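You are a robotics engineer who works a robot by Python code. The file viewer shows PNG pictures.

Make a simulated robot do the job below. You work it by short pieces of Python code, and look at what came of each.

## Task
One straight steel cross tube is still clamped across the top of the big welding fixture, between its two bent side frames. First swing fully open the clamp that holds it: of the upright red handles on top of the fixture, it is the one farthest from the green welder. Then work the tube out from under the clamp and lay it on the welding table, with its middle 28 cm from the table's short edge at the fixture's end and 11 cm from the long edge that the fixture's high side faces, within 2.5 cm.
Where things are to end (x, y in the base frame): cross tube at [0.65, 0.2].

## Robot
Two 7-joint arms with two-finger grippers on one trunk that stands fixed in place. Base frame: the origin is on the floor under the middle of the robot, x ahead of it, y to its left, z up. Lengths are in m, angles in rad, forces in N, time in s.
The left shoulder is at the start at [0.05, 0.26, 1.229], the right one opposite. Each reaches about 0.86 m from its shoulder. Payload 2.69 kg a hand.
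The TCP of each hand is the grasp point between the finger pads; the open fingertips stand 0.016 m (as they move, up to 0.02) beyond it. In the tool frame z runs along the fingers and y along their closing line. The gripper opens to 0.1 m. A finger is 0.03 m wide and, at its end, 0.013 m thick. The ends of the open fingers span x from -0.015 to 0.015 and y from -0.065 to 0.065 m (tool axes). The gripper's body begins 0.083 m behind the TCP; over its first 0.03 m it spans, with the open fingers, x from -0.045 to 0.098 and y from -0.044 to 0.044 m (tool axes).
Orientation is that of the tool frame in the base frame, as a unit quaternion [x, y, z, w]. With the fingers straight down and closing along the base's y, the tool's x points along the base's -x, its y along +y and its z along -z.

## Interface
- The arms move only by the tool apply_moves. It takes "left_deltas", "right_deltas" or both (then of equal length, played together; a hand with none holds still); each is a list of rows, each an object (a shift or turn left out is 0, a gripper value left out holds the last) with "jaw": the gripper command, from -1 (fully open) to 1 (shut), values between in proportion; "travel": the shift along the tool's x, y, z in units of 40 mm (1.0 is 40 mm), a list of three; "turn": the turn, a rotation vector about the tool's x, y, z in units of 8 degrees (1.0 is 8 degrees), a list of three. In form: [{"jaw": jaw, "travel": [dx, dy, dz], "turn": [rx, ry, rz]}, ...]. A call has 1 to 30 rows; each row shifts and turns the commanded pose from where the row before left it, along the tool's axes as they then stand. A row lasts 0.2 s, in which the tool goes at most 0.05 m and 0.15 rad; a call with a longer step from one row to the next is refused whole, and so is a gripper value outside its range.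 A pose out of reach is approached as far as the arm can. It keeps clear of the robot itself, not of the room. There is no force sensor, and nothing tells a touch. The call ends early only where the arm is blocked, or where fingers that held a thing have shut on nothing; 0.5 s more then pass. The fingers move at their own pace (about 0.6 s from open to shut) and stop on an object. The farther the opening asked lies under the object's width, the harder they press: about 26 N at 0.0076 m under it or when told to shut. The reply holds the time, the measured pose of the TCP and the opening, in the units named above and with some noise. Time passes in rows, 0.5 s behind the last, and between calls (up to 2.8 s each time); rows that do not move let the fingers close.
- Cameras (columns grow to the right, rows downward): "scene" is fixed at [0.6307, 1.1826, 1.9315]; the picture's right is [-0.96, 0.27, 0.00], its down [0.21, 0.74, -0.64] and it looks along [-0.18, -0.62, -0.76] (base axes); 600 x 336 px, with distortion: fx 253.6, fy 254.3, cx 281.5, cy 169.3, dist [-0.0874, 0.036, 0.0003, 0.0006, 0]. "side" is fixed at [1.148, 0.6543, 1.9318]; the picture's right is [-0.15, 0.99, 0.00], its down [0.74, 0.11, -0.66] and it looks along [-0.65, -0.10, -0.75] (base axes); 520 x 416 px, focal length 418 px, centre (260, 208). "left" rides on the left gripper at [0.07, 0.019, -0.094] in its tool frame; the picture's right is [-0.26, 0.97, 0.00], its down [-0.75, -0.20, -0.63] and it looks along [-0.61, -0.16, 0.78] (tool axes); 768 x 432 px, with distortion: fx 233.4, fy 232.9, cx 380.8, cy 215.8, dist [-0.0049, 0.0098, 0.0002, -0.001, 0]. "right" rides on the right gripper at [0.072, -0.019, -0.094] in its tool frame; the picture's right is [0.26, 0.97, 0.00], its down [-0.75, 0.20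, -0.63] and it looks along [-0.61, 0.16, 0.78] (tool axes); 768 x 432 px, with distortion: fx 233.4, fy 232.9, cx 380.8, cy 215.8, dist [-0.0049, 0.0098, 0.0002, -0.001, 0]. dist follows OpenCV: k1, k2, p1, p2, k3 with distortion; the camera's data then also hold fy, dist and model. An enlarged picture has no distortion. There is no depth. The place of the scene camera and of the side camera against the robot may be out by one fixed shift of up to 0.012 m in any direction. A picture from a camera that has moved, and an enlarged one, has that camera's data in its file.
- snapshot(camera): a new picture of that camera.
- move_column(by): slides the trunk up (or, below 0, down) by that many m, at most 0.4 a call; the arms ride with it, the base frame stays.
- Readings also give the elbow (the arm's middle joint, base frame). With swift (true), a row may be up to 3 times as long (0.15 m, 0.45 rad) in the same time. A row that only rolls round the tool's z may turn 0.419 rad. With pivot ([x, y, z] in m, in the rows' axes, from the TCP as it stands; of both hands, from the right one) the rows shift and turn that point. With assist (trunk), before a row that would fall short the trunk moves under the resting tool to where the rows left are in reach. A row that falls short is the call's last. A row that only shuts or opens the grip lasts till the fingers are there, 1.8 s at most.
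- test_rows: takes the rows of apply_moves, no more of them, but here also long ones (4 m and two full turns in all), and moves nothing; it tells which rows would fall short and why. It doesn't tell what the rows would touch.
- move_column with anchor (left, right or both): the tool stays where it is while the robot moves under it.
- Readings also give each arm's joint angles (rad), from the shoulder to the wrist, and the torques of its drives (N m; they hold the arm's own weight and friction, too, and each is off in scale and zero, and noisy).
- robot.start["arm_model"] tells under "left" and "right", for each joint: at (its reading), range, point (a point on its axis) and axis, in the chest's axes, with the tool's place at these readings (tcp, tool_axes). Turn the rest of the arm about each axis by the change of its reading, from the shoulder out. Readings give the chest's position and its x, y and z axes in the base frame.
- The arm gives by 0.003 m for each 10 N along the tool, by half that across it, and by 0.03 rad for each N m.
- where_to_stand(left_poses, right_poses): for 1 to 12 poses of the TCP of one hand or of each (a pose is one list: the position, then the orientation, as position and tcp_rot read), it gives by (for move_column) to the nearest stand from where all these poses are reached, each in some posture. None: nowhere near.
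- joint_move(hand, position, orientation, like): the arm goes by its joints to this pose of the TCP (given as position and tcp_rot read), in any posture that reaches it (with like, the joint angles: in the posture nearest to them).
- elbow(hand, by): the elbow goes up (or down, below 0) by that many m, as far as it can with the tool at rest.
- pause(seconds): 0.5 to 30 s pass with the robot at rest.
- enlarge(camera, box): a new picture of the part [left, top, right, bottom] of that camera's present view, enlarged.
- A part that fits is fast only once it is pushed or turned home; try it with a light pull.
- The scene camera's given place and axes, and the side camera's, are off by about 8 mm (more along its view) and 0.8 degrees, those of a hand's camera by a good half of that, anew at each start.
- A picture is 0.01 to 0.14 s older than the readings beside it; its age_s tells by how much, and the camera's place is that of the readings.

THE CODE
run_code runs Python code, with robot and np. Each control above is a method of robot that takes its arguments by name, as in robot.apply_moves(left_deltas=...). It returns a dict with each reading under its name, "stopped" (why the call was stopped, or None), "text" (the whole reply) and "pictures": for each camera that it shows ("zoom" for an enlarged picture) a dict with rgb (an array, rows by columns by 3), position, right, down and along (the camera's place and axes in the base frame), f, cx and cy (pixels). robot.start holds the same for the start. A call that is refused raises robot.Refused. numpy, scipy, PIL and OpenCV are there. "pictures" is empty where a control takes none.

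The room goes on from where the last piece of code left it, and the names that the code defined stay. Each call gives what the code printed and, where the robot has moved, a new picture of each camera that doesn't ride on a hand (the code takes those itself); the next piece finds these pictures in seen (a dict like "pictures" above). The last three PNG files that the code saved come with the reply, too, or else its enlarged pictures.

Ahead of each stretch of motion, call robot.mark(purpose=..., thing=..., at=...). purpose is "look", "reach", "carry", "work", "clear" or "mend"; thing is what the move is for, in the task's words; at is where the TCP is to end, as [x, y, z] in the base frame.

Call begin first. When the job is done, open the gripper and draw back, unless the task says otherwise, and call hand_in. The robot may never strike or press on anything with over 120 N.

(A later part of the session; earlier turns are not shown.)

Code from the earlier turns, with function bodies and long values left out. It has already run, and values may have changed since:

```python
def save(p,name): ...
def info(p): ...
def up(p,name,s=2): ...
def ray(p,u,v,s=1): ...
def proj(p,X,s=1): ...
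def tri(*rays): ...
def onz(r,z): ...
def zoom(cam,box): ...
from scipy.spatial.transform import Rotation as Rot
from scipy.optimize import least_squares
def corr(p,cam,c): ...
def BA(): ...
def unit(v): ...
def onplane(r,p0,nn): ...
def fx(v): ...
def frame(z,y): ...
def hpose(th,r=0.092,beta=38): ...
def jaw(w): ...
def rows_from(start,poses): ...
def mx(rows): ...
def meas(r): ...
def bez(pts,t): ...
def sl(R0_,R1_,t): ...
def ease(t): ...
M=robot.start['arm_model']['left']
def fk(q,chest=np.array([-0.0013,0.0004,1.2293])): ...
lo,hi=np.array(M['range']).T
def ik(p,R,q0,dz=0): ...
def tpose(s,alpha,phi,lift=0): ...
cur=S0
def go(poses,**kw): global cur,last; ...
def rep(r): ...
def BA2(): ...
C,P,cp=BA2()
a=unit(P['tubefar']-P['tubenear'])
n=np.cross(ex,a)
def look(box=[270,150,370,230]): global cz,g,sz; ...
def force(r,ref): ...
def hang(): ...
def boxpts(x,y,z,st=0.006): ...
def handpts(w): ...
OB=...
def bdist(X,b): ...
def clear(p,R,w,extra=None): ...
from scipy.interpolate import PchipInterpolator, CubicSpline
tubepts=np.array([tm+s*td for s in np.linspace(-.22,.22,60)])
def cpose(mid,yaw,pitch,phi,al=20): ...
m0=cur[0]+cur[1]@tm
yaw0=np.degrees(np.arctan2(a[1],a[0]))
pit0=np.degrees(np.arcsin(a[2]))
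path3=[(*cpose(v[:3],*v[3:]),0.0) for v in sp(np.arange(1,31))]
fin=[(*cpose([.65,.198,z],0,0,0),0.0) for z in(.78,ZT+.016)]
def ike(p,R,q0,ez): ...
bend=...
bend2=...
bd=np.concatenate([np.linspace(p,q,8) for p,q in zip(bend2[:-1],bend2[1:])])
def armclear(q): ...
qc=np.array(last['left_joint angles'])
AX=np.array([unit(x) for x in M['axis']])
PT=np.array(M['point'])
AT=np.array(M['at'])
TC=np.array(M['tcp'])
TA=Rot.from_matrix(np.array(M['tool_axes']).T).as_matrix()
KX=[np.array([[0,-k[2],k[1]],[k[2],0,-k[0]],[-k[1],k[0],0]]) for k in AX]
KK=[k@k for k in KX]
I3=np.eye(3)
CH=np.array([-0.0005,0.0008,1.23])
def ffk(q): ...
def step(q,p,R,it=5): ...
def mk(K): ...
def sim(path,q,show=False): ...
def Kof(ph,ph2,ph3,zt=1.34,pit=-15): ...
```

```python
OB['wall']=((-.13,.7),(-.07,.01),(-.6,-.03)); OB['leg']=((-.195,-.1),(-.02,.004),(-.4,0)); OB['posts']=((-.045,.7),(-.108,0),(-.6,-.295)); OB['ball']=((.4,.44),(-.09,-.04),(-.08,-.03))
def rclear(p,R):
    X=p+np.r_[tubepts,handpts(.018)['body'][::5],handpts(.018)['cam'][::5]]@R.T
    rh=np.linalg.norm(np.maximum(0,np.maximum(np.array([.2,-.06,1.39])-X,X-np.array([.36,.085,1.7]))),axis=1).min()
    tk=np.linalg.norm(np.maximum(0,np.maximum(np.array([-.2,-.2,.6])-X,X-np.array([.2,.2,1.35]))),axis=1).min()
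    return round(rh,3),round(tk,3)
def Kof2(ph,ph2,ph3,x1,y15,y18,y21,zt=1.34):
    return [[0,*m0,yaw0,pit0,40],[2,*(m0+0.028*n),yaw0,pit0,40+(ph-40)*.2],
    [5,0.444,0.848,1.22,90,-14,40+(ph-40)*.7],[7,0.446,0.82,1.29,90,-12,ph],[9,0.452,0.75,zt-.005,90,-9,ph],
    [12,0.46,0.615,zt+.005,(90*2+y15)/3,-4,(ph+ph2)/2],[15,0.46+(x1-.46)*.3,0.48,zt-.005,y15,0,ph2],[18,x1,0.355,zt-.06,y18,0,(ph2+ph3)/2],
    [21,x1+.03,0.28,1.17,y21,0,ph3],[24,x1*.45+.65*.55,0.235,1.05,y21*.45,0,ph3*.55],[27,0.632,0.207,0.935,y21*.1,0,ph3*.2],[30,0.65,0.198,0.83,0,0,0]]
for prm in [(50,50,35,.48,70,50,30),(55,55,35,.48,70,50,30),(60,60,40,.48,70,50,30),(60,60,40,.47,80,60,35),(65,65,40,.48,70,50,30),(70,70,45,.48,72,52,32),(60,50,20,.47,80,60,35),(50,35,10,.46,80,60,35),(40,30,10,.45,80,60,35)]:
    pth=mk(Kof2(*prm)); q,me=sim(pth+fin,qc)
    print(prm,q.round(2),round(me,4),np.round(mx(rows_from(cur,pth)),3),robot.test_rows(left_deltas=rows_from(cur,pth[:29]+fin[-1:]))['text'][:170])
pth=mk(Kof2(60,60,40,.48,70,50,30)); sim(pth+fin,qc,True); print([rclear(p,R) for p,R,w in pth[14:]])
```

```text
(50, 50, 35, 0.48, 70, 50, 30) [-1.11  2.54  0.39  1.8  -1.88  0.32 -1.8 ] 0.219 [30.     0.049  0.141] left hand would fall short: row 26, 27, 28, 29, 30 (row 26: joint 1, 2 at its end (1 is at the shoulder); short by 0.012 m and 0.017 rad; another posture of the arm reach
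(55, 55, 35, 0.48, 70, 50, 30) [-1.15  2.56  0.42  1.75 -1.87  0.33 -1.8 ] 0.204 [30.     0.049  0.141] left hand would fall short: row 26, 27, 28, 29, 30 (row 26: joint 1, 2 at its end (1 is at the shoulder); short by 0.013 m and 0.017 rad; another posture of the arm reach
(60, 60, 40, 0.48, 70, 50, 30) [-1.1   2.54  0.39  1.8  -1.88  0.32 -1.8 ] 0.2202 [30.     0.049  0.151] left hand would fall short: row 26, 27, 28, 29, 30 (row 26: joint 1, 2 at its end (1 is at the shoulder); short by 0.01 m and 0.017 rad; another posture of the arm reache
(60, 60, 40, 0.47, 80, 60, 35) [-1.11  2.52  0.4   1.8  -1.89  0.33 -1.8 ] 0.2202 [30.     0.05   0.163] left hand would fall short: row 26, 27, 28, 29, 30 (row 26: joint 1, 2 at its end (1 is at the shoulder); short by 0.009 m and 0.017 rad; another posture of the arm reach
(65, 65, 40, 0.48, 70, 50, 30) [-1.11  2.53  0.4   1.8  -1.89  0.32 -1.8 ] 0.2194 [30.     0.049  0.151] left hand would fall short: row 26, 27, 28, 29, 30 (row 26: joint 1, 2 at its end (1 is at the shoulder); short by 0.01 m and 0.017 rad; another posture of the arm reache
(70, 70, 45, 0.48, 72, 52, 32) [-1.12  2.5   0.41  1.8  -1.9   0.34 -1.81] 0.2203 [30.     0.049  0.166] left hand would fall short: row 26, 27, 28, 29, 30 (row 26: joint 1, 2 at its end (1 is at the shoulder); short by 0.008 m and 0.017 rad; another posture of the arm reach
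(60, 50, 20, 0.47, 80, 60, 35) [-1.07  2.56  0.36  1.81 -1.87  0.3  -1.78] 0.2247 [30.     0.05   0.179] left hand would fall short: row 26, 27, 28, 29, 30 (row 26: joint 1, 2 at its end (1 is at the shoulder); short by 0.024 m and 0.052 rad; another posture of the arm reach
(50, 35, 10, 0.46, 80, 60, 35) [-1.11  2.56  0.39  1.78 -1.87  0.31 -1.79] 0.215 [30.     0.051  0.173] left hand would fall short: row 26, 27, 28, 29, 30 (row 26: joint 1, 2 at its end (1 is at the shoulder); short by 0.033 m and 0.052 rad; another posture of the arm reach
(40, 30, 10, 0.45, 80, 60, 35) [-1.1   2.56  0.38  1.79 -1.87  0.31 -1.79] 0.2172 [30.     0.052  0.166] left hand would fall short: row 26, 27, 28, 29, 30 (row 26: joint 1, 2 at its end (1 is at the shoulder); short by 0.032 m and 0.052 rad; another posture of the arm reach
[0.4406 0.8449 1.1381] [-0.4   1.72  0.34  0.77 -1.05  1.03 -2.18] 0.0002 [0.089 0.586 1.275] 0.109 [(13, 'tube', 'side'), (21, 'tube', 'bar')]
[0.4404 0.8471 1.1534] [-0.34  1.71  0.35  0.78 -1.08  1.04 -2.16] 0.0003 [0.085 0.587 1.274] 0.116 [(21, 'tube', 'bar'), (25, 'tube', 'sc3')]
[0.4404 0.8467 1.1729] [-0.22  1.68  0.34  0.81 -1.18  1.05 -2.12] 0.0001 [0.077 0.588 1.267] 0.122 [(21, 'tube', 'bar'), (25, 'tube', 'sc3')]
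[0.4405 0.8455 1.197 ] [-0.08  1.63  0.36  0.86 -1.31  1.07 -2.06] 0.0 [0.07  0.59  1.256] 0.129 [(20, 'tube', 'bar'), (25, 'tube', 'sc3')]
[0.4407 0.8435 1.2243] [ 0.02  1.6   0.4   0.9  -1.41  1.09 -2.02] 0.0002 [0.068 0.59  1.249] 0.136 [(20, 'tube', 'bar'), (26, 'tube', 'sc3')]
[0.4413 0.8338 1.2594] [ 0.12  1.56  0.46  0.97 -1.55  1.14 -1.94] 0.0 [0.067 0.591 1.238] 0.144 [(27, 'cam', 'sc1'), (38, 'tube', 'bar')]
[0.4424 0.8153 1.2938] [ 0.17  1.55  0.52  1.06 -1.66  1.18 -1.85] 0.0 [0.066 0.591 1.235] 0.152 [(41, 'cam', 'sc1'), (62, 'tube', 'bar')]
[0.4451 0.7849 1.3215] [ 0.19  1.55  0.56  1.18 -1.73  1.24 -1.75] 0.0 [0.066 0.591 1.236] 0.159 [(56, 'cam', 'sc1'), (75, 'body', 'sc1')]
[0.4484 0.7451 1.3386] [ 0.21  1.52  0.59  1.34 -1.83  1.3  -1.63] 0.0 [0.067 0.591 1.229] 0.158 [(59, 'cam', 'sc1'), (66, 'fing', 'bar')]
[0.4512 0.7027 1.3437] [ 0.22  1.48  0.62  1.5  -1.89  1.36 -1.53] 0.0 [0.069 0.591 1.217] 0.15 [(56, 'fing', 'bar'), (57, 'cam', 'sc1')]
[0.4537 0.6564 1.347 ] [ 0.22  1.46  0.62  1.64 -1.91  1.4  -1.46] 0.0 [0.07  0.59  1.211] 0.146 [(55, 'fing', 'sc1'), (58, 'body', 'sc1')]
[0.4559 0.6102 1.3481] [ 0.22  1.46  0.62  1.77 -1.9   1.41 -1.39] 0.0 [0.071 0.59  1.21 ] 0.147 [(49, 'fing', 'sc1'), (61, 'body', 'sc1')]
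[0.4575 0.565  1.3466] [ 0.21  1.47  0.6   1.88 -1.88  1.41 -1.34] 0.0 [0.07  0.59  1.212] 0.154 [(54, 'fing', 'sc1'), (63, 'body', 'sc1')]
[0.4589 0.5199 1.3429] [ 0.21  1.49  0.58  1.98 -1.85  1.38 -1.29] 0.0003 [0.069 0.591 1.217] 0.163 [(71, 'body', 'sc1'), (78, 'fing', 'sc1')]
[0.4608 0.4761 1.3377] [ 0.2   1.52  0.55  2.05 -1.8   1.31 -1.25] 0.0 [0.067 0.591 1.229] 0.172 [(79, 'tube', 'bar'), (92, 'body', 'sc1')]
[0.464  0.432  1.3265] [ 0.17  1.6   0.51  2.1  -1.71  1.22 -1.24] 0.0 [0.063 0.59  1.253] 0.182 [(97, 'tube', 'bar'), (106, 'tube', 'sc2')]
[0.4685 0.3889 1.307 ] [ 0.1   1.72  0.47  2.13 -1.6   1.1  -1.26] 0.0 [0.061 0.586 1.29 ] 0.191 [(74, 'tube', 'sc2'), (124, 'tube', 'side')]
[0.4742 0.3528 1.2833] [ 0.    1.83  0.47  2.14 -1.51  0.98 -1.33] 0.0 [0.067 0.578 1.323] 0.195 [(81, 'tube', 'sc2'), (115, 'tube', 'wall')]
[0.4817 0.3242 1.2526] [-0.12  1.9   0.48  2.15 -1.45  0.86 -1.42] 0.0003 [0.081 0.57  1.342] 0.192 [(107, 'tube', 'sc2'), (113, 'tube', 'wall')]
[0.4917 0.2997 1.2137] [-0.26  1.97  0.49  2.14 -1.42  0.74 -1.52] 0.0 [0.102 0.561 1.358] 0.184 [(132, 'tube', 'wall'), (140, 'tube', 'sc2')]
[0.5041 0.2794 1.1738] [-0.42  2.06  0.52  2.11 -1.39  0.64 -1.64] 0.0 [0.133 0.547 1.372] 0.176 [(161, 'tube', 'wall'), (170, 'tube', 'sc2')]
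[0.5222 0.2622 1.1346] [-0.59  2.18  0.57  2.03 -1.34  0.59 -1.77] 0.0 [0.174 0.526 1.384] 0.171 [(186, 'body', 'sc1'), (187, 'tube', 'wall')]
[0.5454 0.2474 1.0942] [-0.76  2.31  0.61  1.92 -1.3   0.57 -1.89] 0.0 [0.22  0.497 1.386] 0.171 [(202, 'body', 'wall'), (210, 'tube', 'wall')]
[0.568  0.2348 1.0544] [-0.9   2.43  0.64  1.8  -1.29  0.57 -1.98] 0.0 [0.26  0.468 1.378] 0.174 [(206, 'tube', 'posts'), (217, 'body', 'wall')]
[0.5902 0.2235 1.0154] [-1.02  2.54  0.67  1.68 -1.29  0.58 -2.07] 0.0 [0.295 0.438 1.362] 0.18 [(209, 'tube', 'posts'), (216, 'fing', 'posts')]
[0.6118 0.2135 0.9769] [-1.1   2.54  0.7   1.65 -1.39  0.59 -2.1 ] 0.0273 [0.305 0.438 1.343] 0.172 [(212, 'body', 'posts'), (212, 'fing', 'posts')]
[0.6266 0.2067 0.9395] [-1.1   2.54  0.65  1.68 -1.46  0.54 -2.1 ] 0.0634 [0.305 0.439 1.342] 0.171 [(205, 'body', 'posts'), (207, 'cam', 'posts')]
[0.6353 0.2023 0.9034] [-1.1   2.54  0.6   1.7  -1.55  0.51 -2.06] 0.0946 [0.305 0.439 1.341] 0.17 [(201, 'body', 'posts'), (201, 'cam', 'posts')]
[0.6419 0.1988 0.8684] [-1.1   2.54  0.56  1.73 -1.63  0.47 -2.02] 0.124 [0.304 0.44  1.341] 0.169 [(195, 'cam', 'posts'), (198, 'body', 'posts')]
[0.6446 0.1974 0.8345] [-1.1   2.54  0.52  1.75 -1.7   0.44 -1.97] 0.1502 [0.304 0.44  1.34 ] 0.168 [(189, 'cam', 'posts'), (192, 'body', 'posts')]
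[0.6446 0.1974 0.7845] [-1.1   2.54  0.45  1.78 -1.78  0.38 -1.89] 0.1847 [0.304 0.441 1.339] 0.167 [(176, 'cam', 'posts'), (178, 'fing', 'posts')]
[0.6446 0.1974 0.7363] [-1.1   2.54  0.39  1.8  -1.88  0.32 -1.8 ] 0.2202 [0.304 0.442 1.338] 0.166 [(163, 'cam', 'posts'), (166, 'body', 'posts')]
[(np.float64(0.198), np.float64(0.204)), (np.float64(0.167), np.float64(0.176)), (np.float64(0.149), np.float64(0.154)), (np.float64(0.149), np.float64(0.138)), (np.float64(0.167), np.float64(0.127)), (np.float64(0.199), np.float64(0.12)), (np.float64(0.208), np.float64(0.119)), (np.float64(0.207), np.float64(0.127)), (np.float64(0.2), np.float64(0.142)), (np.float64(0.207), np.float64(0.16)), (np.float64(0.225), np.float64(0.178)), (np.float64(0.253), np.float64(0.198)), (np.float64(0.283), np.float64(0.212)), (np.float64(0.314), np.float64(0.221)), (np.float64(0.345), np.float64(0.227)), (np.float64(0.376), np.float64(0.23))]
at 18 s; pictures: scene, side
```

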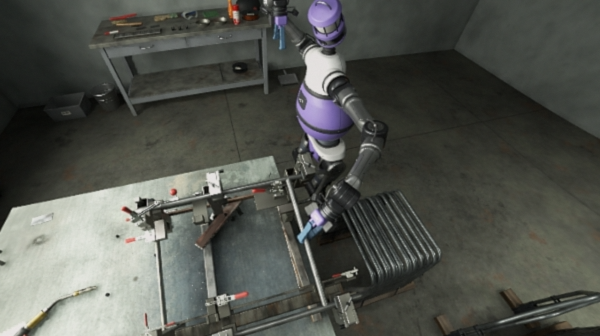

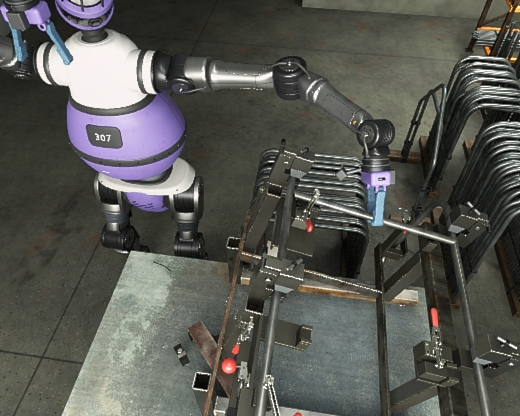

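```python
def swivel(q,p,R,drop):
    z0=ffk(q)[2][3][2]; prev=None
    for _ in range(600):
        pp,RR,Ps,As=ffk(q)
        if Ps[3][2]<=z0-drop: break
        J=np.r_[np.cross(As,pp-Ps).T,0.3*As.T]; nv=np.linalg.svd(J)[2][-1]
        dz=np.cross(As[:3],Ps[3]-Ps[:3])[:,2]@nv[:3]
        if dz>0: nv=-nv
        q2=q+0.02*nv
        if (q2>hi-.02).any() or (q2<lo+.02).any(): break
        q=step(q2,p,R)[0]
    return q
def KA(ph=40,yw=76): return [[0,*m0,yaw0,pit0,40],[2,*(m0+0.028*n),yaw0,pit0,40],
    [5,0.443,0.84,1.225,90,-14,40],[7,0.445,0.80,1.295,90,-11,40],[9,0.45,0.725,1.338,90,-7,ph],
    [12,0.46,0.59,1.348,85,-2,ph],[15,0.475,0.47,1.345,yw,0,ph]]
def KB(ph=40,yw=76): return [[0,0.475,0.47,1.345,yw,0,ph],[3,0.505,0.37,1.305,yw*.75,0,ph*.8],[6,0.545,0.29,1.215,yw*.48,0,ph*.55],[9,0.595,0.237,1.10,yw*.23,0,ph*.3],[12,0.635,0.207,0.97,yw*.06,0,ph*.1],[15,0.649,0.199,0.84,0,0,0],[17,0.65,0.198,0.775,0,0,0]]
pA=mk(KA()); pB=mk(KB())
qa,me=sim(pA,qc,True)
print(np.round(mx(rows_from(cur,pA)),3),np.round(mx(rows_from(pA[-1][:2],pB)),3))
for drop in(.1,.15,.2,.25,.3):
    q1=swivel(qa,*pA[-1][:2],drop); q=q1; cl=[];mm=0
    for p,R,w in pB+fin[-1:]:
        q,e,Ps=step(q,p,R,12); cl.append(armclear(q)); mm=max(mm,e)
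    print(drop,q1.round(2),ffk(q1)[2][3],armclear(q1),'->',q.round(2),Ps[3],round(mm,4),min(cl))
```

```text
[0.4407 0.8452 1.1379] [-0.47  1.76  0.35  0.74 -0.99  1.04 -2.2 ] 0.0 [0.097 0.584 1.282] 0.107 [(12, 'tube', 'side'), (21, 'tube', 'bar')]
[0.4407 0.8472 1.1536] [-0.49  1.79  0.37  0.7  -0.97  1.07 -2.21] 0.0 [0.103 0.582 1.29 ] 0.111 [(21, 'tube', 'bar'), (25, 'tube', 'sc3')]
[0.4407 0.8457 1.1745] [-0.46  1.81  0.36  0.68 -0.98  1.11 -2.2 ] 0.0 [0.104 0.58  1.299] 0.117 [(21, 'tube', 'bar'), (25, 'tube', 'sc3')]
[0.4406 0.8417 1.2008] [-0.41  1.84  0.36  0.68 -1.01  1.15 -2.18] 0.0 [0.104 0.577 1.309] 0.128 [(21, 'tube', 'bar'), (24, 'tube', 'sc3')]
[0.4406 0.8357 1.23  ] [-0.36  1.87  0.35  0.69 -1.04  1.18 -2.15] 0.0 [0.104 0.574 1.322] 0.142 [(22, 'tube', 'bar'), (26, 'tube', 'sc3')]
[0.4412 0.8204 1.2657] [-0.25  1.9   0.32  0.75 -1.11  1.22 -2.08] 0.0 [0.096 0.571 1.336] 0.162 [(38, 'cam', 'sc1'), (39, 'tube', 'bar')]
[0.4426 0.7954 1.2998] [-0.11  1.93  0.27  0.86 -1.19  1.25 -1.98] 0.0 [0.083 0.568 1.348] 0.18 [(60, 'cam', 'sc1'), (61, 'tube', 'bar')]
[0.4447 0.7614 1.3262] [ 0.02  1.95  0.22  1.02 -1.28  1.27 -1.85] 0.0 [0.067 0.566 1.357] 0.192 [(70, 'fing', 'bar'), (73, 'cam', 'sc1')]
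[0.4476 0.7201 1.3424] [ 0.13  1.97  0.17  1.2  -1.35  1.28 -1.71] 0.0001 [0.052 0.564 1.363] 0.196 [(61, 'fing', 'bar'), (70, 'fing', 'sc1')]
[0.4505 0.6763 1.3476] [ 0.21  1.98  0.14  1.37 -1.4   1.28 -1.58] 0.0 [0.041 0.562 1.366] 0.196 [(62, 'fing', 'bar'), (66, 'fing', 'sc1')]
[0.4536 0.6297 1.3509] [ 0.25  2.01  0.14  1.52 -1.43  1.28 -1.48] 0.0 [0.034 0.559 1.372] 0.201 [(59, 'fing', 'sc1'), (77, 'fing', 'bar')]
[0.4571 0.5849 1.352 ] [ 0.25  2.04  0.16  1.63 -1.43  1.27 -1.39] 0.0 [0.032 0.554 1.382] 0.21 [(62, 'fing', 'sc1'), (85, 'tube', 'bar')]
[0.4613 0.5434 1.3518] [ 0.22  2.07  0.19  1.72 -1.42  1.25 -1.32] 0.0001 [0.033 0.548 1.393] 0.221 [(75, 'fing', 'sc1'), (86, 'tube', 'bar')]
[0.4661 0.5035 1.3509] [ 0.18  2.11  0.24  1.79 -1.39  1.22 -1.27] 0.0 [0.037 0.541 1.404] 0.234 [(86, 'tube', 'bar'), (102, 'fing', 'sc1')]
[0.4713 0.4653 1.3488] [ 0.14  2.15  0.3   1.85 -1.37  1.18 -1.24] 0.0 [0.043 0.534 1.416] 0.246 [(87, 'tube', 'bar'), (120, 'tube', 'sc1')]
[15.     0.047  0.061] [17.     0.047  0.135]
0.1 [-0.59  1.84  1.31  1.85 -1.68  1.61 -1.22] [0.1134 0.5737 1.3156] 0.186 -> [-1.15  2.54  0.43  1.76 -1.88  0.34 -1.81] [0.3098 0.4403 1.3265] 0.2075 0.138
0.15 [-1.12  1.85  1.93  1.85 -1.79  1.75 -1.25] [0.144  0.5731 1.2832] 0.161 -> [-1.15  2.54  0.43  1.76 -1.88  0.34 -1.81] [0.3099 0.4404 1.3262] 0.2073 0.126
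0.2 [-1.12  1.85  1.93  1.85 -1.79  1.75 -1.25] [0.144  0.5731 1.2832] 0.161 -> [-1.15  2.54  0.43  1.76 -1.88  0.34 -1.81] [0.3099 0.4404 1.3262] 0.2073 0.126
0.25 [-1.12  1.85  1.93  1.85 -1.79  1.75 -1.25] [0.144  0.5731 1.2832] 0.161 -> [-1.15  2.54  0.43  1.76 -1.88  0.34 -1.81] [0.3099 0.4404 1.3262] 0.2073 0.126
0.3 [-1.12  1.85  1.93  1.85 -1.79  1.75 -1.25] [0.144  0.5731 1.2832] 0.161 -> [-1.15  2.54  0.43  1.76 -1.88  0.34 -1.81] [0.3099 0.4404 1.3262] 0.2073 0.126
at 18 s; pictures: none, as the robot has not moved
```

```python
for ph in(40,50,60):
    pA=mk(KA(ph)); pB=mk(KB(ph)); full=pA+pB+fin[-1:]
    q=qc; qs=[]
    for p,R,w in pA: q=step(q,p,R,12)[0]; qs.append(q)
    for i in(8,9,10,11,12):
        for drop in(.15,.2,.26):
            q1=swivel(qs[i],*pA[i][:2],drop); q=q1; cl=[];mm=0
            for p,R,w in full[i+1:]:
                q,e,Ps=step(q,p,R,12); cl.append(armclear(q)); mm=max(mm,e)
            print(ph,i,drop,q1.round(2),ffk(q1)[2][3].round(3),armclear(q1),'->',q.round(2),Ps[3].round(2),round(mm,4),min(cl))
```

```text
40 8 0.15 [-1.13  1.75  1.98  1.2  -1.93  1.67 -1.73] [0.115 0.582 1.27 ] 0.152 -> [-1.15  2.54  0.43  1.76 -1.88  0.34 -1.81] [0.31 0.44 1.33] 0.2072 0.125
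40 8 0.2 [-1.13  1.75  1.98  1.2  -1.93  1.67 -1.73] [0.115 0.582 1.27 ] 0.152 -> [-1.15  2.54  0.43  1.76 -1.88  0.34 -1.81] [0.31 0.44 1.33] 0.2072 0.125
40 8 0.26 [-1.13  1.75  1.98  1.2  -1.93  1.67 -1.73] [0.115 0.582 1.27 ] 0.152 -> [-1.15  2.54  0.43  1.76 -1.88  0.34 -1.81] [0.31 0.44 1.33] 0.2072 0.125
40 9 0.15 [-1.13  1.73  1.96  1.37 -1.91  1.7  -1.62] [0.11  0.584 1.267] 0.151 -> [-1.15  2.54  0.43  1.76 -1.88  0.34 -1.81] [0.31 0.44 1.33] 0.2075 0.126
40 9 0.2 [-1.13  1.73  1.96  1.37 -1.91  1.7  -1.62] [0.11  0.584 1.267] 0.151 -> [-1.15  2.54  0.43  1.76 -1.88  0.34 -1.81] [0.31 0.44 1.33] 0.2075 0.126
40 9 0.26 [-1.13  1.73  1.96  1.37 -1.91  1.7  -1.62] [0.11  0.584 1.267] 0.151 -> [-1.15  2.54  0.43  1.76 -1.88  0.34 -1.81] [0.31 0.44 1.33] 0.2075 0.126
40 10 0.15 [-1.13  1.73  1.95  1.52 -1.89  1.72 -1.52] [0.109 0.584 1.267] 0.152 -> [-1.15  2.54  0.43  1.76 -1.87  0.34 -1.81] [0.31 0.44 1.33] 0.2079 0.126
40 10 0.2 [-1.13  1.73  1.95  1.52 -1.89  1.72 -1.52] [0.109 0.584 1.267] 0.152 -> [-1.15  2.54  0.43  1.76 -1.87  0.34 -1.81] [0.31 0.44 1.33] 0.2079 0.126
40 10 0.26 [-1.13  1.73  1.95  1.52 -1.89  1.72 -1.52] [0.109 0.584 1.267] 0.152 -> [-1.15  2.54  0.43  1.76 -1.87  0.34 -1.81] [0.31 0.44 1.33] 0.2079 0.126
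40 11 0.15 [-1.12  1.74  1.94  1.63 -1.87  1.74 -1.43] [0.114 0.583 1.269] 0.155 -> [-1.15  2.54  0.43  1.76 -1.88  0.34 -1.81] [0.31 0.44 1.33] 0.2072 0.125
40 11 0.2 [-1.12  1.74  1.94  1.63 -1.87  1.74 -1.43] [0.114 0.583 1.269] 0.155 -> [-1.15  2.54  0.43  1.76 -1.88  0.34 -1.81] [0.31 0.44 1.33] 0.2072 0.125
40 11 0.26 [-1.12  1.74  1.94  1.63 -1.87  1.74 -1.43] [0.114 0.583 1.269] 0.155 -> [-1.15  2.54  0.43  1.76 -1.88  0.34 -1.81] [0.31 0.44 1.33] 0.2072 0.125
40 12 0.15 [-1.13  1.77  1.94  1.72 -1.85  1.76 -1.36] [0.122 0.581 1.273] 0.158 -> [-1.15  2.54  0.43  1.76 -1.88  0.34 -1.81] [0.31 0.44 1.33] 0.2072 0.125
40 12 0.2 [-1.13  1.77  1.94  1.72 -1.85  1.76 -1.36] [0.122 0.581 1.273] 0.158 -> [-1.15  2.54  0.43  1.76 -1.88  0.34 -1.81] [0.31 0.44 1.33] 0.2072 0.125
40 12 0.26 [-1.13  1.77  1.94  1.72 -1.85  1.76 -1.36] [0.122 0.581 1.273] 0.158 -> [-1.15  2.54  0.43  1.76 -1.88  0.34 -1.81] [0.31 0.44 1.33] 0.2072 0.125
50 8 0.15 [-1.12  1.63  1.91  1.34 -1.85  1.47 -1.63] [0.08  0.589 1.252] 0.16 -> [-1.15  2.52  0.44  1.77 -1.88  0.34 -1.82] [0.31 0.44 1.33] 0.2095 0.125
50 8 0.2 [-1.12  1.63  1.91  1.34 -1.85  1.47 -1.63] [0.08  0.589 1.252] 0.16 -> [-1.15  2.52  0.44  1.77 -1.88  0.34 -1.82] [0.31 0.44 1.33] 0.2095 0.125
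50 8 0.26 [-1.12  1.63  1.91  1.34 -1.85  1.47 -1.63] [0.08  0.589 1.252] 0.16 -> [-1.15  2.52  0.44  1.77 -1.88  0.34 -1.82] [0.31 0.44 1.33] 0.2095 0.125
50 9 0.15 [-1.12  1.61  1.91  1.5  -1.86  1.5  -1.52] [0.076 0.59  1.25 ] 0.157 -> [-1.15  2.52  0.44  1.77 -1.88  0.34 -1.82] [0.31 0.44 1.32] 0.2094 0.125
50 9 0.2 [-1.12  1.61  1.91  1.5  -1.86  1.5  -1.52] [0.076 0.59  1.25 ] 0.157 -> [-1.15  2.52  0.44  1.77 -1.88  0.34 -1.82] [0.31 0.44 1.32] 0.2094 0.125
50 9 0.26 [-1.12  1.61  1.91  1.5  -1.86  1.5  -1.52] [0.076 0.59  1.25 ] 0.157 -> [-1.15  2.52  0.44  1.77 -1.88  0.34 -1.82] [0.31 0.44 1.32] 0.2094 0.125
50 10 0.15 [-1.13  1.62  1.92  1.64 -1.87  1.53 -1.43] [0.077 0.59  1.251] 0.157 -> [-1.15  2.53  0.43  1.77 -1.88  0.34 -1.82] [0.31 0.44 1.33] 0.21 0.126
50 10 0.2 [-1.13  1.62  1.92  1.64 -1.87  1.53 -1.43] [0.077 0.59  1.251] 0.157 -> [-1.15  2.53  0.43  1.77 -1.88  0.34 -1.82] [0.31 0.44 1.33] 0.21 0.126
50 10 0.26 [-1.13  1.62  1.92  1.64 -1.87  1.53 -1.43] [0.077 0.59  1.251] 0.157 -> [-1.15  2.53  0.43  1.77 -1.88  0.34 -1.82] [0.31 0.44 1.33] 0.21 0.126
50 11 0.15 [-1.13  1.63  1.92  1.75 -1.87  1.55 -1.35] [0.082 0.589 1.253] 0.161 -> [-1.15  2.53  0.43  1.77 -1.88  0.34 -1.82] [0.31 0.44 1.33] 0.21 0.126
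50 11 0.2 [-1.13  1.63  1.92  1.75 -1.87  1.55 -1.35] [0.082 0.589 1.253] 0.161 -> [-1.15  2.53  0.43  1.77 -1.88  0.34 -1.82] [0.31 0.44 1.33] 0.21 0.126
50 11 0.26 [-1.13  1.63  1.92  1.75 -1.87  1.55 -1.35] [0.082 0.589 1.253] 0.161 -> [-1.15  2.53  0.43  1.77 -1.88  0.34 -1.82] [0.31 0.44 1.33] 0.21 0.126
50 12 0.15 [-1.12  1.66  1.91  1.84 -1.86  1.57 -1.28] [0.09  0.588 1.257] 0.166 -> [-1.15  2.52  0.44  1.77 -1.88  0.34 -1.82] [0.31 0.44 1.32] 0.2094 0.126
50 12 0.2 [-1.12  1.66  1.91  1.84 -1.86  1.57 -1.28] [0.09  0.588 1.257] 0.166 -> [-1.15  2.52  0.44  1.77 -1.88  0.34 -1.82] [0.31 0.44 1.32] 0.2094 0.126
50 12 0.26 [-1.12  1.66  1.91  1.84 -1.86  1.57 -1.28] [0.09  0.588 1.257] 0.166 -> [-1.15  2.52  0.44  1.77 -1.88  0.34 -1.82] [0.31 0.44 1.32] 0.2094 0.126
60 8 0.15 [ 2.95  1.63 -2.15  1.46 -1.86  1.31 -1.56] [0.059 0.591 1.224] 0.156 -> [ 1.34  0.2  -2.34  0.85 -1.51  0.55 -2.28] [0.36 0.31 1.14] 0.0002 0.15
60 8 0.2 [ 2.95  1.63 -2.15  1.46 -1.86  1.31 -1.56] [0.059 0.591 1.224] 0.156 -> [ 1.34  0.2  -2.34  0.85 -1.51  0.55 -2.28] [0.36 0.31 1.14] 0.0002 0.15
60 8 0.26 [ 2.95  1.63 -2.15  1.46 -1.86  1.31 -1.56] [0.059 0.591 1.224] 0.156 -> [ 1.34  0.2  -2.34  0.85 -1.51  0.55 -2.28] [0.36 0.31 1.14] 0.0002 0.15
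60 9 0.15 [ 2.94  1.65 -2.14  1.61 -1.91  1.35 -1.45] [0.058 0.591 1.22 ] 0.15 -> [ 1.34  0.2  -2.34  0.85 -1.51  0.55 -2.28] [0.36 0.31 1.14] 0.0002 0.151
60 9 0.2 [ 2.94  1.65 -2.14  1.61 -1.91  1.35 -1.45] [0.058 0.591 1.22 ] 0.15 -> [ 1.34  0.2  -2.34  0.85 -1.51  0.55 -2.28] [0.36 0.31 1.14] 0.0002 0.151
60 9 0.26 [ 2.94  1.65 -2.14  1.61 -1.91  1.35 -1.45] [0.058 0.591 1.22 ] 0.15 -> [ 1.34  0.2  -2.34  0.85 -1.51  0.55 -2.28] [0.36 0.31 1.14] 0.0002 0.151
60 10 0.15 [ 2.94  1.64 -2.14  1.75 -1.92  1.38 -1.36] [0.059 0.591 1.221] 0.151 -> [ 1.34  0.2  -2.34  0.85 -1.51  0.55 -2.28] [0.36 0.31 1.14] 0.0002 0.158
60 10 0.2 [ 2.94  1.64 -2.14  1.75 -1.92  1.38 -1.36] [0.059 0.591 1.221] 0.151 -> [ 1.34  0.2  -2.34  0.85 -1.51  0.55 -2.28] [0.36 0.31 1.14] 0.0002 0.158
60 10 0.26 [ 2.94  1.64 -2.14  1.75 -1.92  1.38 -1.36] [0.059 0.591 1.221] 0.151 -> [ 1.34  0.2  -2.34  0.85 -1.51  0.55 -2.28] [0.36 0.31 1.14] 0.0002 0.158
60 11 0.15 [ 2.95  1.62 -2.17  1.86 -1.92  1.38 -1.28] [0.06  0.591 1.227] 0.158 -> [ 1.34  0.2  -2.35  0.85 -1.51  0.55 -2.28] [0.36 0.31 1.14] 0.0002 0.166
60 11 0.2 [ 2.95  1.62 -2.17  1.86 -1.92  1.38 -1.28] [0.06  0.591 1.227] 0.158 -> [ 1.34  0.2  -2.35  0.85 -1.51  0.55 -2.28] [0.36 0.31 1.14] 0.0002 0.166
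60 11 0.26 [ 2.95  1.62 -2.17  1.86 -1.92  1.38 -1.28] [0.06  0.591 1.227] 0.158 -> [ 1.34  0.2  -2.35  0.85 -1.51  0.55 -2.28] [0.36 0.31 1.14] 0.0002 0.166
60 12 0.15 [ 2.94  1.59 -2.18  1.94 -1.91  1.38 -1.2 ] [0.063 0.591 1.238] 0.167 -> [ 1.34  0.2  -2.35  0.85 -1.5   0.55 -2.28] [0.36 0.31 1.14] 0.0002 0.166
60 12 0.2 [ 2.94  1.59 -2.18  1.94 -1.91  1.38 -1.2 ] [0.063 0.591 1.238] 0.167 -> [ 1.34  0.2  -2.35  0.85 -1.5   0.55 -2.28] [0.36 0.31 1.14] 0.0002 0.166
60 12 0.26 [ 2.94  1.59 -2.18  1.94 -1.91  1.38 -1.2 ] [0.063 0.591 1.238] 0.167 -> [ 1.34  0.2  -2.35  0.85 -1.5   0.55 -2.28] [0.36 0.31 1.14] 0.0002 0.166
at 18 s; pictures: none, as the robot has not moved
```

```python
def KA(ph,early): return [[0,*m0,yaw0,pit0,40],[2,*(m0+0.028*n),yaw0,pit0,40+(ph-40)*.2*early],
    [5,0.443,0.842,1.225,90,-14,40+(ph-40)*(.15+.55*early)],[7,0.445,0.805,1.295,90,-11,40+(ph-40)*(.45+.55*early)],[9,0.45,0.735,1.34,90,-7,40+(ph-40)*(.8+.2*early)],
    [12,0.455,0.63,1.35,88,-2,ph]]
def KB(ph): return [[0,0.455,0.63,1.35,88,-2,ph],[3,0.468,0.52,1.35,80,0,ph*.9],[6,0.495,0.40,1.32,62,0,ph*.72],[9,0.535,0.305,1.24,41,0,ph*.5],[12,0.585,0.245,1.125,20,0,ph*.28],[15,0.63,0.21,0.995,5,0,ph*.1],[18,0.649,0.199,0.86,0,0,0],[21,0.65,0.198,0.765,0,0,0]]
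for ph,early in[(60,0),(60,1),(65,0),(65,1),(70,0)]:
    pA=mk(KA(ph,early)); pB=mk(KB(ph)); qa,me=sim(pA,qc)
    print(ph,early,qa.round(2),ffk(qa)[2][3].round(3),np.round(mx(rows_from(cur,pA)),3),np.round(mx(rows_from(pA[-1][:2],pB)),3))
    for drop in(.02,.04,.08,.12,.16):
        q1=swivel(qa,*pA[-1][:2],drop); q=q1; cl=[];mm=0
        for p,R,w in pB+fin[-1:]:
            q,e,Ps=step(q,p,R,12); cl.append(armclear(q)); mm=max(mm,e)
        print('  ',drop,q1.round(2),ffk(q1)[2][3].round(3),armclear(q1),'->',q.round(2),Ps[3].round(2),round(mm,4),min(cl))
```

```text
60 0 [ 0.6   1.35  0.35  1.77 -2.08  1.55 -1.42] [0.102 0.584 1.187] [12.     0.043  0.075] [21.     0.048  0.149]
   0.02 [ 0.76  1.22  0.31  1.77 -2.2   1.67 -1.5 ] [0.137 0.573 1.166] 0.124 -> [ 0.87  0.27 -1.11  0.85 -2.43  1.   -2.55] [0.3  0.33 1.03] 0.0002 0.091
   0.04 [ 0.89  1.06  0.34  1.77 -2.36  1.81 -1.61] [0.183 0.552 1.147] 0.103 -> [ 0.85  0.27 -1.07  0.85 -2.46  1.01 -2.56] [0.3  0.33 1.02] 0.0002 0.09
   0.08 [ 1.04  0.84  0.41  1.77 -2.61  1.95 -1.81] [0.243 0.513 1.138] 0.093 -> [ 0.85  0.27 -1.07  0.85 -2.46  1.01 -2.56] [0.3  0.33 1.02] 0.0002 0.09
   0.12 [ 1.04  0.84  0.41  1.77 -2.61  1.95 -1.81] [0.243 0.513 1.138] 0.093 -> [ 0.85  0.27 -1.07  0.85 -2.46  1.01 -2.56] [0.3  0.33 1.02] 0.0002 0.09
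   0.16 [ 1.04  0.84  0.41  1.77 -2.61  1.95 -1.81] [0.243 0.513 1.138] 0.093 -> [ 0.85  0.27 -1.07  0.85 -2.46  1.01 -2.56] [0.3  0.33 1.02] 0.0002 0.09
60 1 [ 0.19  1.47  0.64  1.77 -1.98  1.43 -1.36] [0.069 0.59  1.213] [12.     0.043  0.07 ] [21.     0.048  0.149]
   0.02 [ 0.55  1.38  0.38  1.77 -2.06  1.52 -1.4 ] [0.094 0.586 1.193] 0.141 -> [-1.09  2.56  0.39  1.8  -1.85  0.33 -1.8 ] [0.31 0.43 1.34] 0.2187 0.152
   0.04 [ 0.72  1.26  0.31  1.77 -2.16  1.64 -1.47] [0.126 0.577 1.172] 0.129 -> [ 0.87  0.28 -1.13  0.85 -2.42  0.99 -2.54] [0.3  0.33 1.03] 0.0002 0.09
   0.08 [ 1.04  0.85  0.41  1.77 -2.6   1.95 -1.81] [0.242 0.513 1.138] 0.093 -> [ 0.85  0.27 -1.07  0.85 -2.46  1.01 -2.56] [0.3  0.33 1.02] 0.0002 0.09
   0.12 [ 1.04  0.85  0.41  1.77 -2.6   1.95 -1.81] [0.242 0.513 1.138] 0.093 -> [ 0.85  0.27 -1.07  0.85 -2.46  1.01 -2.56] [0.3  0.33 1.02] 0.0002 0.09
   0.16 [ 1.04  0.85  0.41  1.77 -2.6   1.95 -1.81] [0.242 0.513 1.138] 0.093 -> [ 0.85  0.27 -1.07  0.85 -2.46  1.01 -2.56] [0.3  0.33 1.02] 0.0002 0.09
65 0 [ 0.51  1.27  0.48  1.82 -2.15  1.52 -1.42] [0.108 0.579 1.162] [12.     0.043  0.09 ] [21.     0.048  0.153]
   0.02 [ 0.7   1.14  0.43  1.82 -2.26  1.64 -1.51] [0.147 0.564 1.142] 0.119 -> [ 0.86  0.27 -1.1   0.85 -2.44  1.   -2.55] [0.3  0.33 1.03] 0.0003 0.09
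   0.04 [ 0.96  0.84  0.47  1.82 -2.57  1.87 -1.77] [0.235 0.512 1.122] 0.096 -> [ 0.84  0.26 -1.02  0.85 -2.49  1.02 -2.58] [0.3  0.33 1.02] 0.0003 0.091
   0.08 [ 0.96  0.84  0.47  1.82 -2.57  1.87 -1.77] [0.235 0.512 1.122] 0.096 -> [ 0.84  0.26 -1.02  0.85 -2.49  1.02 -2.58] [0.3  0.33 1.02] 0.0003 0.091
   0.12 [ 0.96  0.84  0.47  1.82 -2.57  1.87 -1.77] [0.235 0.512 1.122] 0.096 -> [ 0.84  0.26 -1.02  0.85 -2.49  1.02 -2.58] [0.3  0.33 1.02] 0.0003 0.091
   0.16 [ 0.96  0.84  0.47  1.82 -2.57  1.87 -1.77] [0.235 0.512 1.122] 0.096 -> [ 0.84  0.26 -1.02  0.85 -2.49  1.02 -2.58] [0.3  0.33 1.02] 0.0003 0.091
65 1 [ 0.09  1.41  0.76  1.82 -2.03  1.37 -1.34] [0.067 0.589 1.193] [12.     0.043  0.085] [21.     0.048  0.153]
   0.02 [ 0.42  1.32  0.53  1.82 -2.11  1.47 -1.39] [0.094 0.583 1.172] 0.136 -> [-1.1   2.55  0.4   1.79 -1.86  0.33 -1.81] [0.31 0.44 1.34] 0.2181 0.145
   0.04 [ 0.62  1.21  0.44  1.82 -2.2   1.59 -1.47] [0.128 0.572 1.151] 0.125 -> [ 0.88  0.28 -1.15  0.85 -2.41  0.99 -2.53] [0.3  0.33 1.03] 0.0003 0.091
   0.08 [ 0.97  0.83  0.48  1.82 -2.58  1.88 -1.78] [0.238 0.51  1.122] 0.096 -> [ 0.83  0.26 -1.02  0.85 -2.49  1.02 -2.58] [0.3  0.33 1.02] 0.0002 0.09
   0.12 [ 0.97  0.83  0.48  1.82 -2.58  1.88 -1.78] [0.238 0.51  1.122] 0.096 -> [ 0.83  0.26 -1.02  0.85 -2.49  1.02 -2.58] [0.3  0.33 1.02] 0.0002 0.09
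   0.16 [ 0.97  0.83  0.48  1.82 -2.58  1.88 -1.78] [0.238 0.51  1.122] 0.096 -> [ 0.83  0.26 -1.02  0.85 -2.49  1.02 -2.58] [0.3  0.33 1.02] 0.0002 0.09
70 0 [ 0.44  1.21  0.57  1.87 -2.19  1.47 -1.42] [0.11  0.573 1.141] [12.     0.043  0.106] [21.     0.048  0.156]
   0.02 [ 0.65  1.06  0.51  1.87 -2.31  1.6  -1.53] [0.156 0.554 1.12 ] 0.115 -> [ 0.85  0.27 -1.08  0.85 -2.45  1.01 -2.56] [0.3  0.33 1.03] 0.0003 0.091
   0.04 [ 0.89  0.82  0.54  1.87 -2.54  1.79 -1.75] [0.229 0.51  1.107] 0.098 -> [ 0.82  0.25 -0.98  0.85 -2.52  1.03 -2.6 ] [0.29 0.33 1.02] 0.0002 0.093
   0.08 [ 0.89  0.82  0.54  1.87 -2.54  1.79 -1.75] [0.229 0.51  1.107] 0.098 -> [ 0.82  0.25 -0.98  0.85 -2.52  1.03 -2.6 ] [0.29 0.33 1.02] 0.0002 0.093
   0.12 [ 0.89  0.82  0.54  1.87 -2.54  1.79 -1.75] [0.229 0.51  1.107] 0.098 -> [ 0.82  0.25 -0.98  0.85 -2.52  1.03 -2.6 ] [0.29 0.33 1.02] 0.0002 0.093
   0.16 [ 0.89  0.82  0.54  1.87 -2.54  1.79 -1.75] [0.229 0.51  1.107] 0.098 -> [ 0.82  0.25 -0.98  0.85 -2.52  1.03 -2.6 ] [0.29 0.33 1.02] 0.0002 0.093
at 18 s; pictures: none, as the robot has not moved
```

```python
def KC(f7,f9,f12,f15,f18,f21,dx=0,zt=1.35): return [[0,*m0,yaw0,pit0,40],[2,*(m0+0.028*n),yaw0,pit0,40],
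    [5,0.443,0.84,1.225,90,-14,40],[7,0.445,0.80,1.295,90,-11,f7],[9,0.45+dx/2,0.73,zt-.01,90,-7,f9],
    [12,0.457+dx,0.62,zt,88,-2,f12],[15,0.472+dx,0.51,zt,80,0,f15],[18,0.50+dx,0.395,zt-.03,63,0,f18],[21,0.54,0.305,1.24,43,0,f21],[24,0.585,0.247,1.13,24,0,f21*.62],[27,0.625,0.213,1.01,9,0,f21*.3],[30,0.646,0.20,0.89,1,0,f21*.07],[34,0.65,0.198,0.76,0,0,0]]
for prm in [(40,45,58,60,52,38),(40,42,56,62,55,40),(40,42,58,66,58,42),(40,46,64,66,58,42),(40,48,62,60,50,36),(40,40,50,58,52,38),(40,40,54,68,62,46),(40,44,62,70,62,46)]:
    pth=mk(KC(*prm)); q=qc; cl=[];mm=0;qs=[]
    for p,R,w in pth+fin[-1:]:
        q,e,Ps=step(q,p,R,12); cl.append(armclear(q)); mm=max(mm,e); qs.append(q)
    print(prm,qs[11][:3].round(2),qs[14][:3].round(2),qs[17][:3].round(2),q.round(2),round(mm,4),min(cl),np.round(mx(rows_from(cur,pth)),3),robot.test_rows(left_deltas=rows_from(cur,pth[:29]+fin[-1:]))['text'][:100])
```

```text
(40, 45, 58, 60, 52, 38) [ 0.77  1.82 -0.22] [0.52 1.8  0.07] [0.09 2.02 0.35] [-1.15  2.56  0.43  1.75 -1.85  0.35 -1.82] 0.2048 0.107 [34.     0.045  0.147] left hand would fall short: row 28, 29, 30 (row 28: joint 1, 2 at its end (1 is at the shoulder); sh
(40, 42, 56, 62, 55, 40) [ 0.68  1.83 -0.14] [ 0.6   1.79 -0.02] [0.13 1.99 0.31] [-1.15  2.57  0.43  1.75 -1.85  0.34 -1.82] 0.2039 0.107 [34.     0.045  0.152] left hand would fall short: row 28, 29, 30 (row 28: joint 1, 2 at its end (1 is at the shoulder); sh
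(40, 42, 58, 66, 58, 42) [ 0.76  1.83 -0.22] [ 0.78  1.77 -0.2 ] [0.15 1.94 0.3 ] [-1.15  2.57  0.43  1.75 -1.85  0.34 -1.82] 0.2039 0.107 [34.     0.045  0.155] every row is in reach
(40, 46, 64, 66, 58, 42) [ 0.92  1.86 -0.42] [ 0.82  1.73 -0.21] [0.15 1.94 0.3 ] [-1.15  2.57  0.43  1.75 -1.85  0.34 -1.82] 0.2039 0.107 [34.     0.045  0.155] every row is in reach
(40, 48, 62, 60, 50, 36) [ 0.88  1.84 -0.36] [0.51 1.77 0.1 ] [0.06 2.04 0.38] [-1.15  2.57  0.43  1.75 -1.85  0.34 -1.82] 0.2039 0.107 [34.     0.045  0.146] left hand would fall short: row 28, 29, 30 (row 28: joint 1, 2 at its end (1 is at the shoulder); sh
(40, 40, 50, 58, 52, 38) [0.47 1.91 0.01] [0.48 1.89 0.06] [0.1  2.04 0.33] [-1.15  2.56  0.43  1.75 -1.85  0.34 -1.82] 0.2044 0.107 [34.     0.045  0.148] left hand would fall short: row 28, 29, 30 (row 28: joint 1, 2 at its end (1 is at the shoulder); sh
(40, 40, 54, 68, 62, 46) [ 0.6   1.86 -0.08] [ 0.83  1.8  -0.27] [0.2  1.88 0.26] [-1.15  2.56  0.43  1.75 -1.85  0.34 -1.82] 0.2044 0.107 [34.     0.045  0.157] every row is in reach
(40, 44, 62, 70, 62, 46) [ 0.88  1.85 -0.36] [ 0.9   1.8  -0.36] [ 1.03  1.26 -0.26] [ 0.91  0.29 -1.21  0.85 -2.36  0.97 -2.51] 0.0003 0.093 [34.     0.045  0.155] every row is in reach
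at 18 s; pictures: scene, side
```

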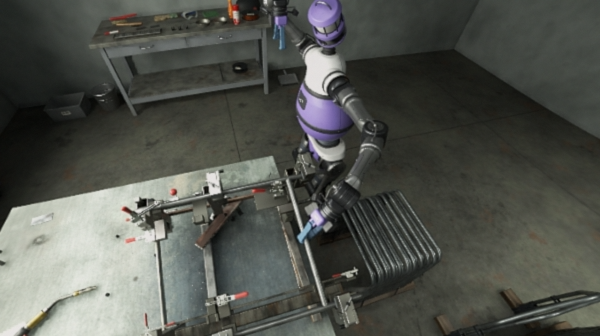

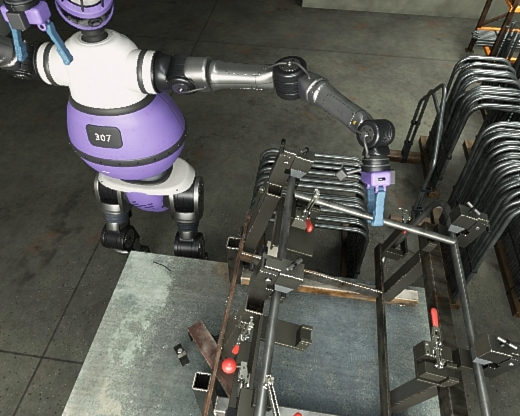

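```python
def armclear2(q):
    Ps=ffk(q)[2]; out=[]
    for X in (np.linspace(Ps[1],Ps[3],20),Ps[3][None],np.linspace(Ps[3],Ps[5],20),Ps[5][None]):
        out.append(min(np.linalg.norm(X[:,None]-bd[None],axis=2).min()-.01,bdist(X,OB['sc1']),bdist(X,OB['wall'])))
    return np.array(out)
def selfmotion(q,p,R,ns=70):
    out=[q]
    for sg in(1,-1):
        qq=q.copy();prev=None
        for _ in range(ns):
            pp,RR,Ps,As=ffk(qq); J=np.r_[np.cross(As,pp-Ps).T,0.3*As.T]; nv=np.linalg.svd(J)[2][-1]
            nv=nv*sg*np.sign(nv[4]+1e-9) if prev is None else nv*np.sign(nv@prev); prev=nv
            q2=qq+0.04*nv
            if (q2>hi).any() or (q2<lo).any(): break
            qq=step(q2,p,R)[0]; out.append(qq)
    return out
pth=mk(KC(40,46,65,72,65,50)); q=qc
for i,(p,R,w) in enumerate(pth+fin[-1:]):
    q,e,Ps=step(q,p,R,12); sm=selfmotion(q,p,R)
    print(i+1,p.round(3),q.round(2),Ps[3].round(2),armclear2(q).round(3),np.min([armclear2(x) for x in sm],0).round(3),clear(p,R,.018,tubepts)[0],min(rclear(p,R)))
```

```text
1 [0.441 0.845 1.138] [-0.47  1.76  0.35  0.74 -0.99  1.04 -2.2 ] [0.1  0.58 1.28] [0.22  0.22  0.106 0.136] [0.154 0.154 0.079 0.136] (12, 'tube', 'side') 0.5
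2 [0.441 0.847 1.154] [-0.49  1.79  0.37  0.7  -0.97  1.07 -2.21] [0.1  0.58 1.29] [0.222 0.222 0.111 0.143] [0.155 0.155 0.087 0.143] (21, 'tube', 'bar') 0.502
3 [0.441 0.846 1.174] [-0.46  1.81  0.36  0.68 -0.98  1.11 -2.2 ] [0.1  0.58 1.3 ] [0.227 0.227 0.117 0.15 ] [0.161 0.161 0.099 0.15 ] (21, 'tube', 'bar') 0.501
4 [0.441 0.842 1.201] [-0.41  1.84  0.36  0.68 -1.01  1.15 -2.18] [0.1  0.58 1.31] [0.231 0.231 0.128 0.16 ] [0.172 0.172 0.116 0.16 ] (21, 'tube', 'bar') 0.497
5 [0.441 0.836 1.23 ] [-0.36  1.87  0.35  0.69 -1.04  1.18 -2.15] [0.1  0.57 1.32] [0.234 0.234 0.142 0.174] [0.186 0.186 0.126 0.174] (22, 'tube', 'bar') 0.491
6 [0.441 0.82  1.266] [-0.25  1.9   0.32  0.75 -1.11  1.22 -2.08] [0.1  0.57 1.34] [0.244 0.244 0.162 0.19 ] [0.194 0.194 0.137 0.19 ] (38, 'cam', 'sc1') 0.477
7 [0.443 0.795 1.3  ] [-0.11  1.93  0.27  0.86 -1.19  1.25 -1.98] [0.08 0.57 1.35] [0.26  0.26  0.18  0.207] [0.195 0.195 0.146 0.207] (60, 'cam', 'sc1') 0.455
8 [0.445 0.763 1.327] [ 0.06  1.93  0.21  1.04 -1.3   1.25 -1.83] [0.06 0.57 1.35] [0.28  0.28  0.192 0.218] [0.198 0.198 0.153 0.217] (71, 'fing', 'bar') 0.429
9 [0.447 0.725 1.344] [ 0.26  1.89  0.13  1.26 -1.43  1.23 -1.66] [0.04 0.57 1.34] [0.298 0.298 0.192 0.212] [0.207 0.207 0.158 0.212] (63, 'fing', 'bar') 0.4
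10 [0.449 0.689 1.349] [ 0.53  1.81 -0.02  1.48 -1.6   1.21 -1.49] [0.03 0.58 1.31] [0.289 0.291 0.179 0.192] [0.219 0.219 0.159 0.192] (60, 'fing', 'bar') 0.372
11 [0.451 0.652 1.352] [ 0.85  1.82 -0.32  1.69 -1.7   1.09 -1.32] [0.01 0.58 1.29] [0.297 0.3   0.169 0.174] [0.22  0.22  0.152 0.174] (57, 'fing', 'sc1') 0.343
12 [0.453 0.615 1.353] [ 0.93  1.87 -0.45  1.85 -1.77  0.97 -1.15] [-0.01  0.58  1.3 ] [0.313 0.318 0.165 0.166] [0.215 0.215 0.149 0.166] (49, 'fing', 'sc1') 0.309
13 [0.457 0.578 1.352] [ 0.95  1.88 -0.47  1.96 -1.86  0.92 -1.02] [-0.02  0.58  1.3 ] [0.316 0.321 0.168 0.168] [0.213 0.213 0.152 0.168] (50, 'fing', 'sc1') 0.276
14 [0.461 0.542 1.352] [ 0.96  1.87 -0.47  2.05 -1.93  0.9  -0.93] [-0.01  0.58  1.29] [0.311 0.316 0.174 0.176] [0.213 0.213 0.159 0.176] (58, 'body', 'sc1') 0.248
15 [0.467 0.505 1.352] [ 0.95  1.81 -0.42  2.11 -1.96  0.93 -0.9 ] [0.   0.58 1.29] [0.296 0.299 0.183 0.189] [0.214 0.214 0.167 0.189] (77, 'body', 'sc1') 0.224
16 [0.474 0.467 1.347] [ 0.9   1.71 -0.32  2.14 -1.96  1.01 -0.93] [0.03 0.59 1.27] [0.264 0.264 0.186 0.203] [0.218 0.218 0.175 0.203] (89, 'tube', 'bar') 0.19
17 [0.484 0.428 1.336] [ 0.89  1.5  -0.22  2.16 -1.96  1.18 -1.04] [0.08 0.59 1.23] [0.199 0.199 0.171 0.214] [0.079 0.079 0.079 0.214] (103, 'tube', 'bar') 0.16
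18 [0.494 0.392 1.322] [ 0.98  1.34 -0.27  2.15 -1.96  1.29 -1.14] [0.13 0.58 1.2 ] [0.148 0.148 0.148 0.223] [0.078 0.078 0.078 0.223] (71, 'tube', 'sc2') 0.139
19 [0.506 0.359 1.302] [ 1.03  1.23 -0.34  2.13 -1.93  1.34 -1.23] [0.16 0.57 1.19] [0.118 0.118 0.118 0.231] [0.078 0.078 0.078 0.231] (61, 'tube', 'sc2') 0.133
20 [0.52  0.329 1.274] [ 1.07  1.14 -0.42  2.09 -1.91  1.37 -1.33] [0.19 0.56 1.18] [0.097 0.097 0.097 0.239] [0.078 0.078 0.078 0.239] (90, 'tube', 'sc2') 0.144
21 [0.534 0.304 1.243] [ 1.09  1.06 -0.5   2.04 -1.9   1.4  -1.46] [0.21 0.54 1.17] [0.086 0.086 0.086 0.247] [0.078 0.078 0.078 0.247] (124, 'tube', 'wall') 0.166
22 [0.549 0.282 1.21 ] [ 1.1   0.98 -0.58  1.97 -1.89  1.43 -1.59] [0.23 0.53 1.16] [0.084 0.084 0.08  0.258] [0.076 0.076 0.076 0.258] (148, 'tube', 'wall') 0.178
23 [0.564 0.262 1.173] [ 1.12  0.9  -0.67  1.89 -1.91  1.46 -1.73] [0.25 0.51 1.15] [0.075 0.075 0.073 0.274] [0.073 0.073 0.073 0.273] (177, 'tube', 'ball') 0.179
24 [0.579 0.246 1.134] [ 1.13  0.83 -0.75  1.81 -1.93  1.48 -1.86] [0.27 0.49 1.14] [0.071 0.071 0.071 0.28 ] [0.07 0.07 0.07 0.28] (196, 'tube', 'ball') 0.184
25 [0.594 0.233 1.095] [ 1.13  0.76 -0.83  1.72 -1.97  1.48 -1.99] [0.28 0.48 1.14] [0.075 0.075 0.075 0.286] [0.071 0.071 0.071 0.286] (222, 'tube', 'posts') 0.191
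26 [0.608 0.221 1.055] [ 1.12  0.7  -0.9   1.63 -2.02  1.46 -2.11] [0.29 0.46 1.13] [0.084 0.084 0.084 0.295] [0.079 0.079 0.079 0.295] (218, 'tube', 'posts') 0.199
27 [0.62  0.213 1.014] [ 1.11  0.64 -0.97  1.54 -2.07  1.43 -2.21] [0.3  0.45 1.12] [0.095 0.095 0.095 0.303] [0.091 0.091 0.091 0.303] (219, 'tube', 'posts') 0.208
28 [0.629 0.207 0.974] [ 1.1   0.59 -1.04  1.46 -2.13  1.4  -2.29] [0.31 0.43 1.11] [0.107 0.107 0.107 0.309] [0.104 0.104 0.104 0.309] (218, 'fing', 'posts') 0.215
29 [0.636 0.202 0.933] [ 1.08  0.54 -1.1   1.37 -2.19  1.35 -2.36] [0.31 0.41 1.1 ] [0.119 0.119 0.119 0.313] [0.117 0.117 0.117 0.313] (209, 'body', 'posts') 0.222
30 [0.641 0.2   0.894] [ 1.05  0.49 -1.14  1.3  -2.24  1.29 -2.39] [0.31 0.4  1.09] [0.128 0.128 0.128 0.312] [0.127 0.127 0.127 0.312] (202, 'cam', 'posts') 0.226
31 [0.642 0.199 0.859] [ 1.02  0.46 -1.17  1.22 -2.28  1.23 -2.41] [0.31 0.39 1.08] [0.135 0.135 0.135 0.308] [0.134 0.134 0.134 0.308] (193, 'cam', 'posts') 0.228
32 [0.643 0.198 0.826] [ 0.99  0.42 -1.19  1.14 -2.31  1.17 -2.43] [0.31 0.38 1.07] [0.144 0.144 0.144 0.303] [0.143 0.143 0.143 0.303] (186, 'cam', 'posts') 0.229
33 [0.644 0.198 0.794] [ 0.96  0.38 -1.21  1.05 -2.33  1.1  -2.45] [0.31 0.37 1.06] [0.154 0.154 0.154 0.297] [0.153 0.153 0.153 0.297] (178, 'cam', 'posts') 0.23
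34 [0.645 0.197 0.764] [ 0.94  0.34 -1.22  0.96 -2.35  1.04 -2.47] [0.31 0.35 1.05] [0.164 0.164 0.164 0.29 ] [0.164 0.164 0.164 0.29 ] (170, 'cam', 'posts') 0.23
35 [0.645 0.197 0.736] [ 0.91  0.29 -1.23  0.85 -2.35  0.96 -2.5 ] [0.31 0.34 1.04] [0.177 0.177 0.177 0.283] [0.176 0.176 0.176 0.283] (163, 'cam', 'posts') 0.23
at 18 s; pictures: none, as the robot has not moved
```

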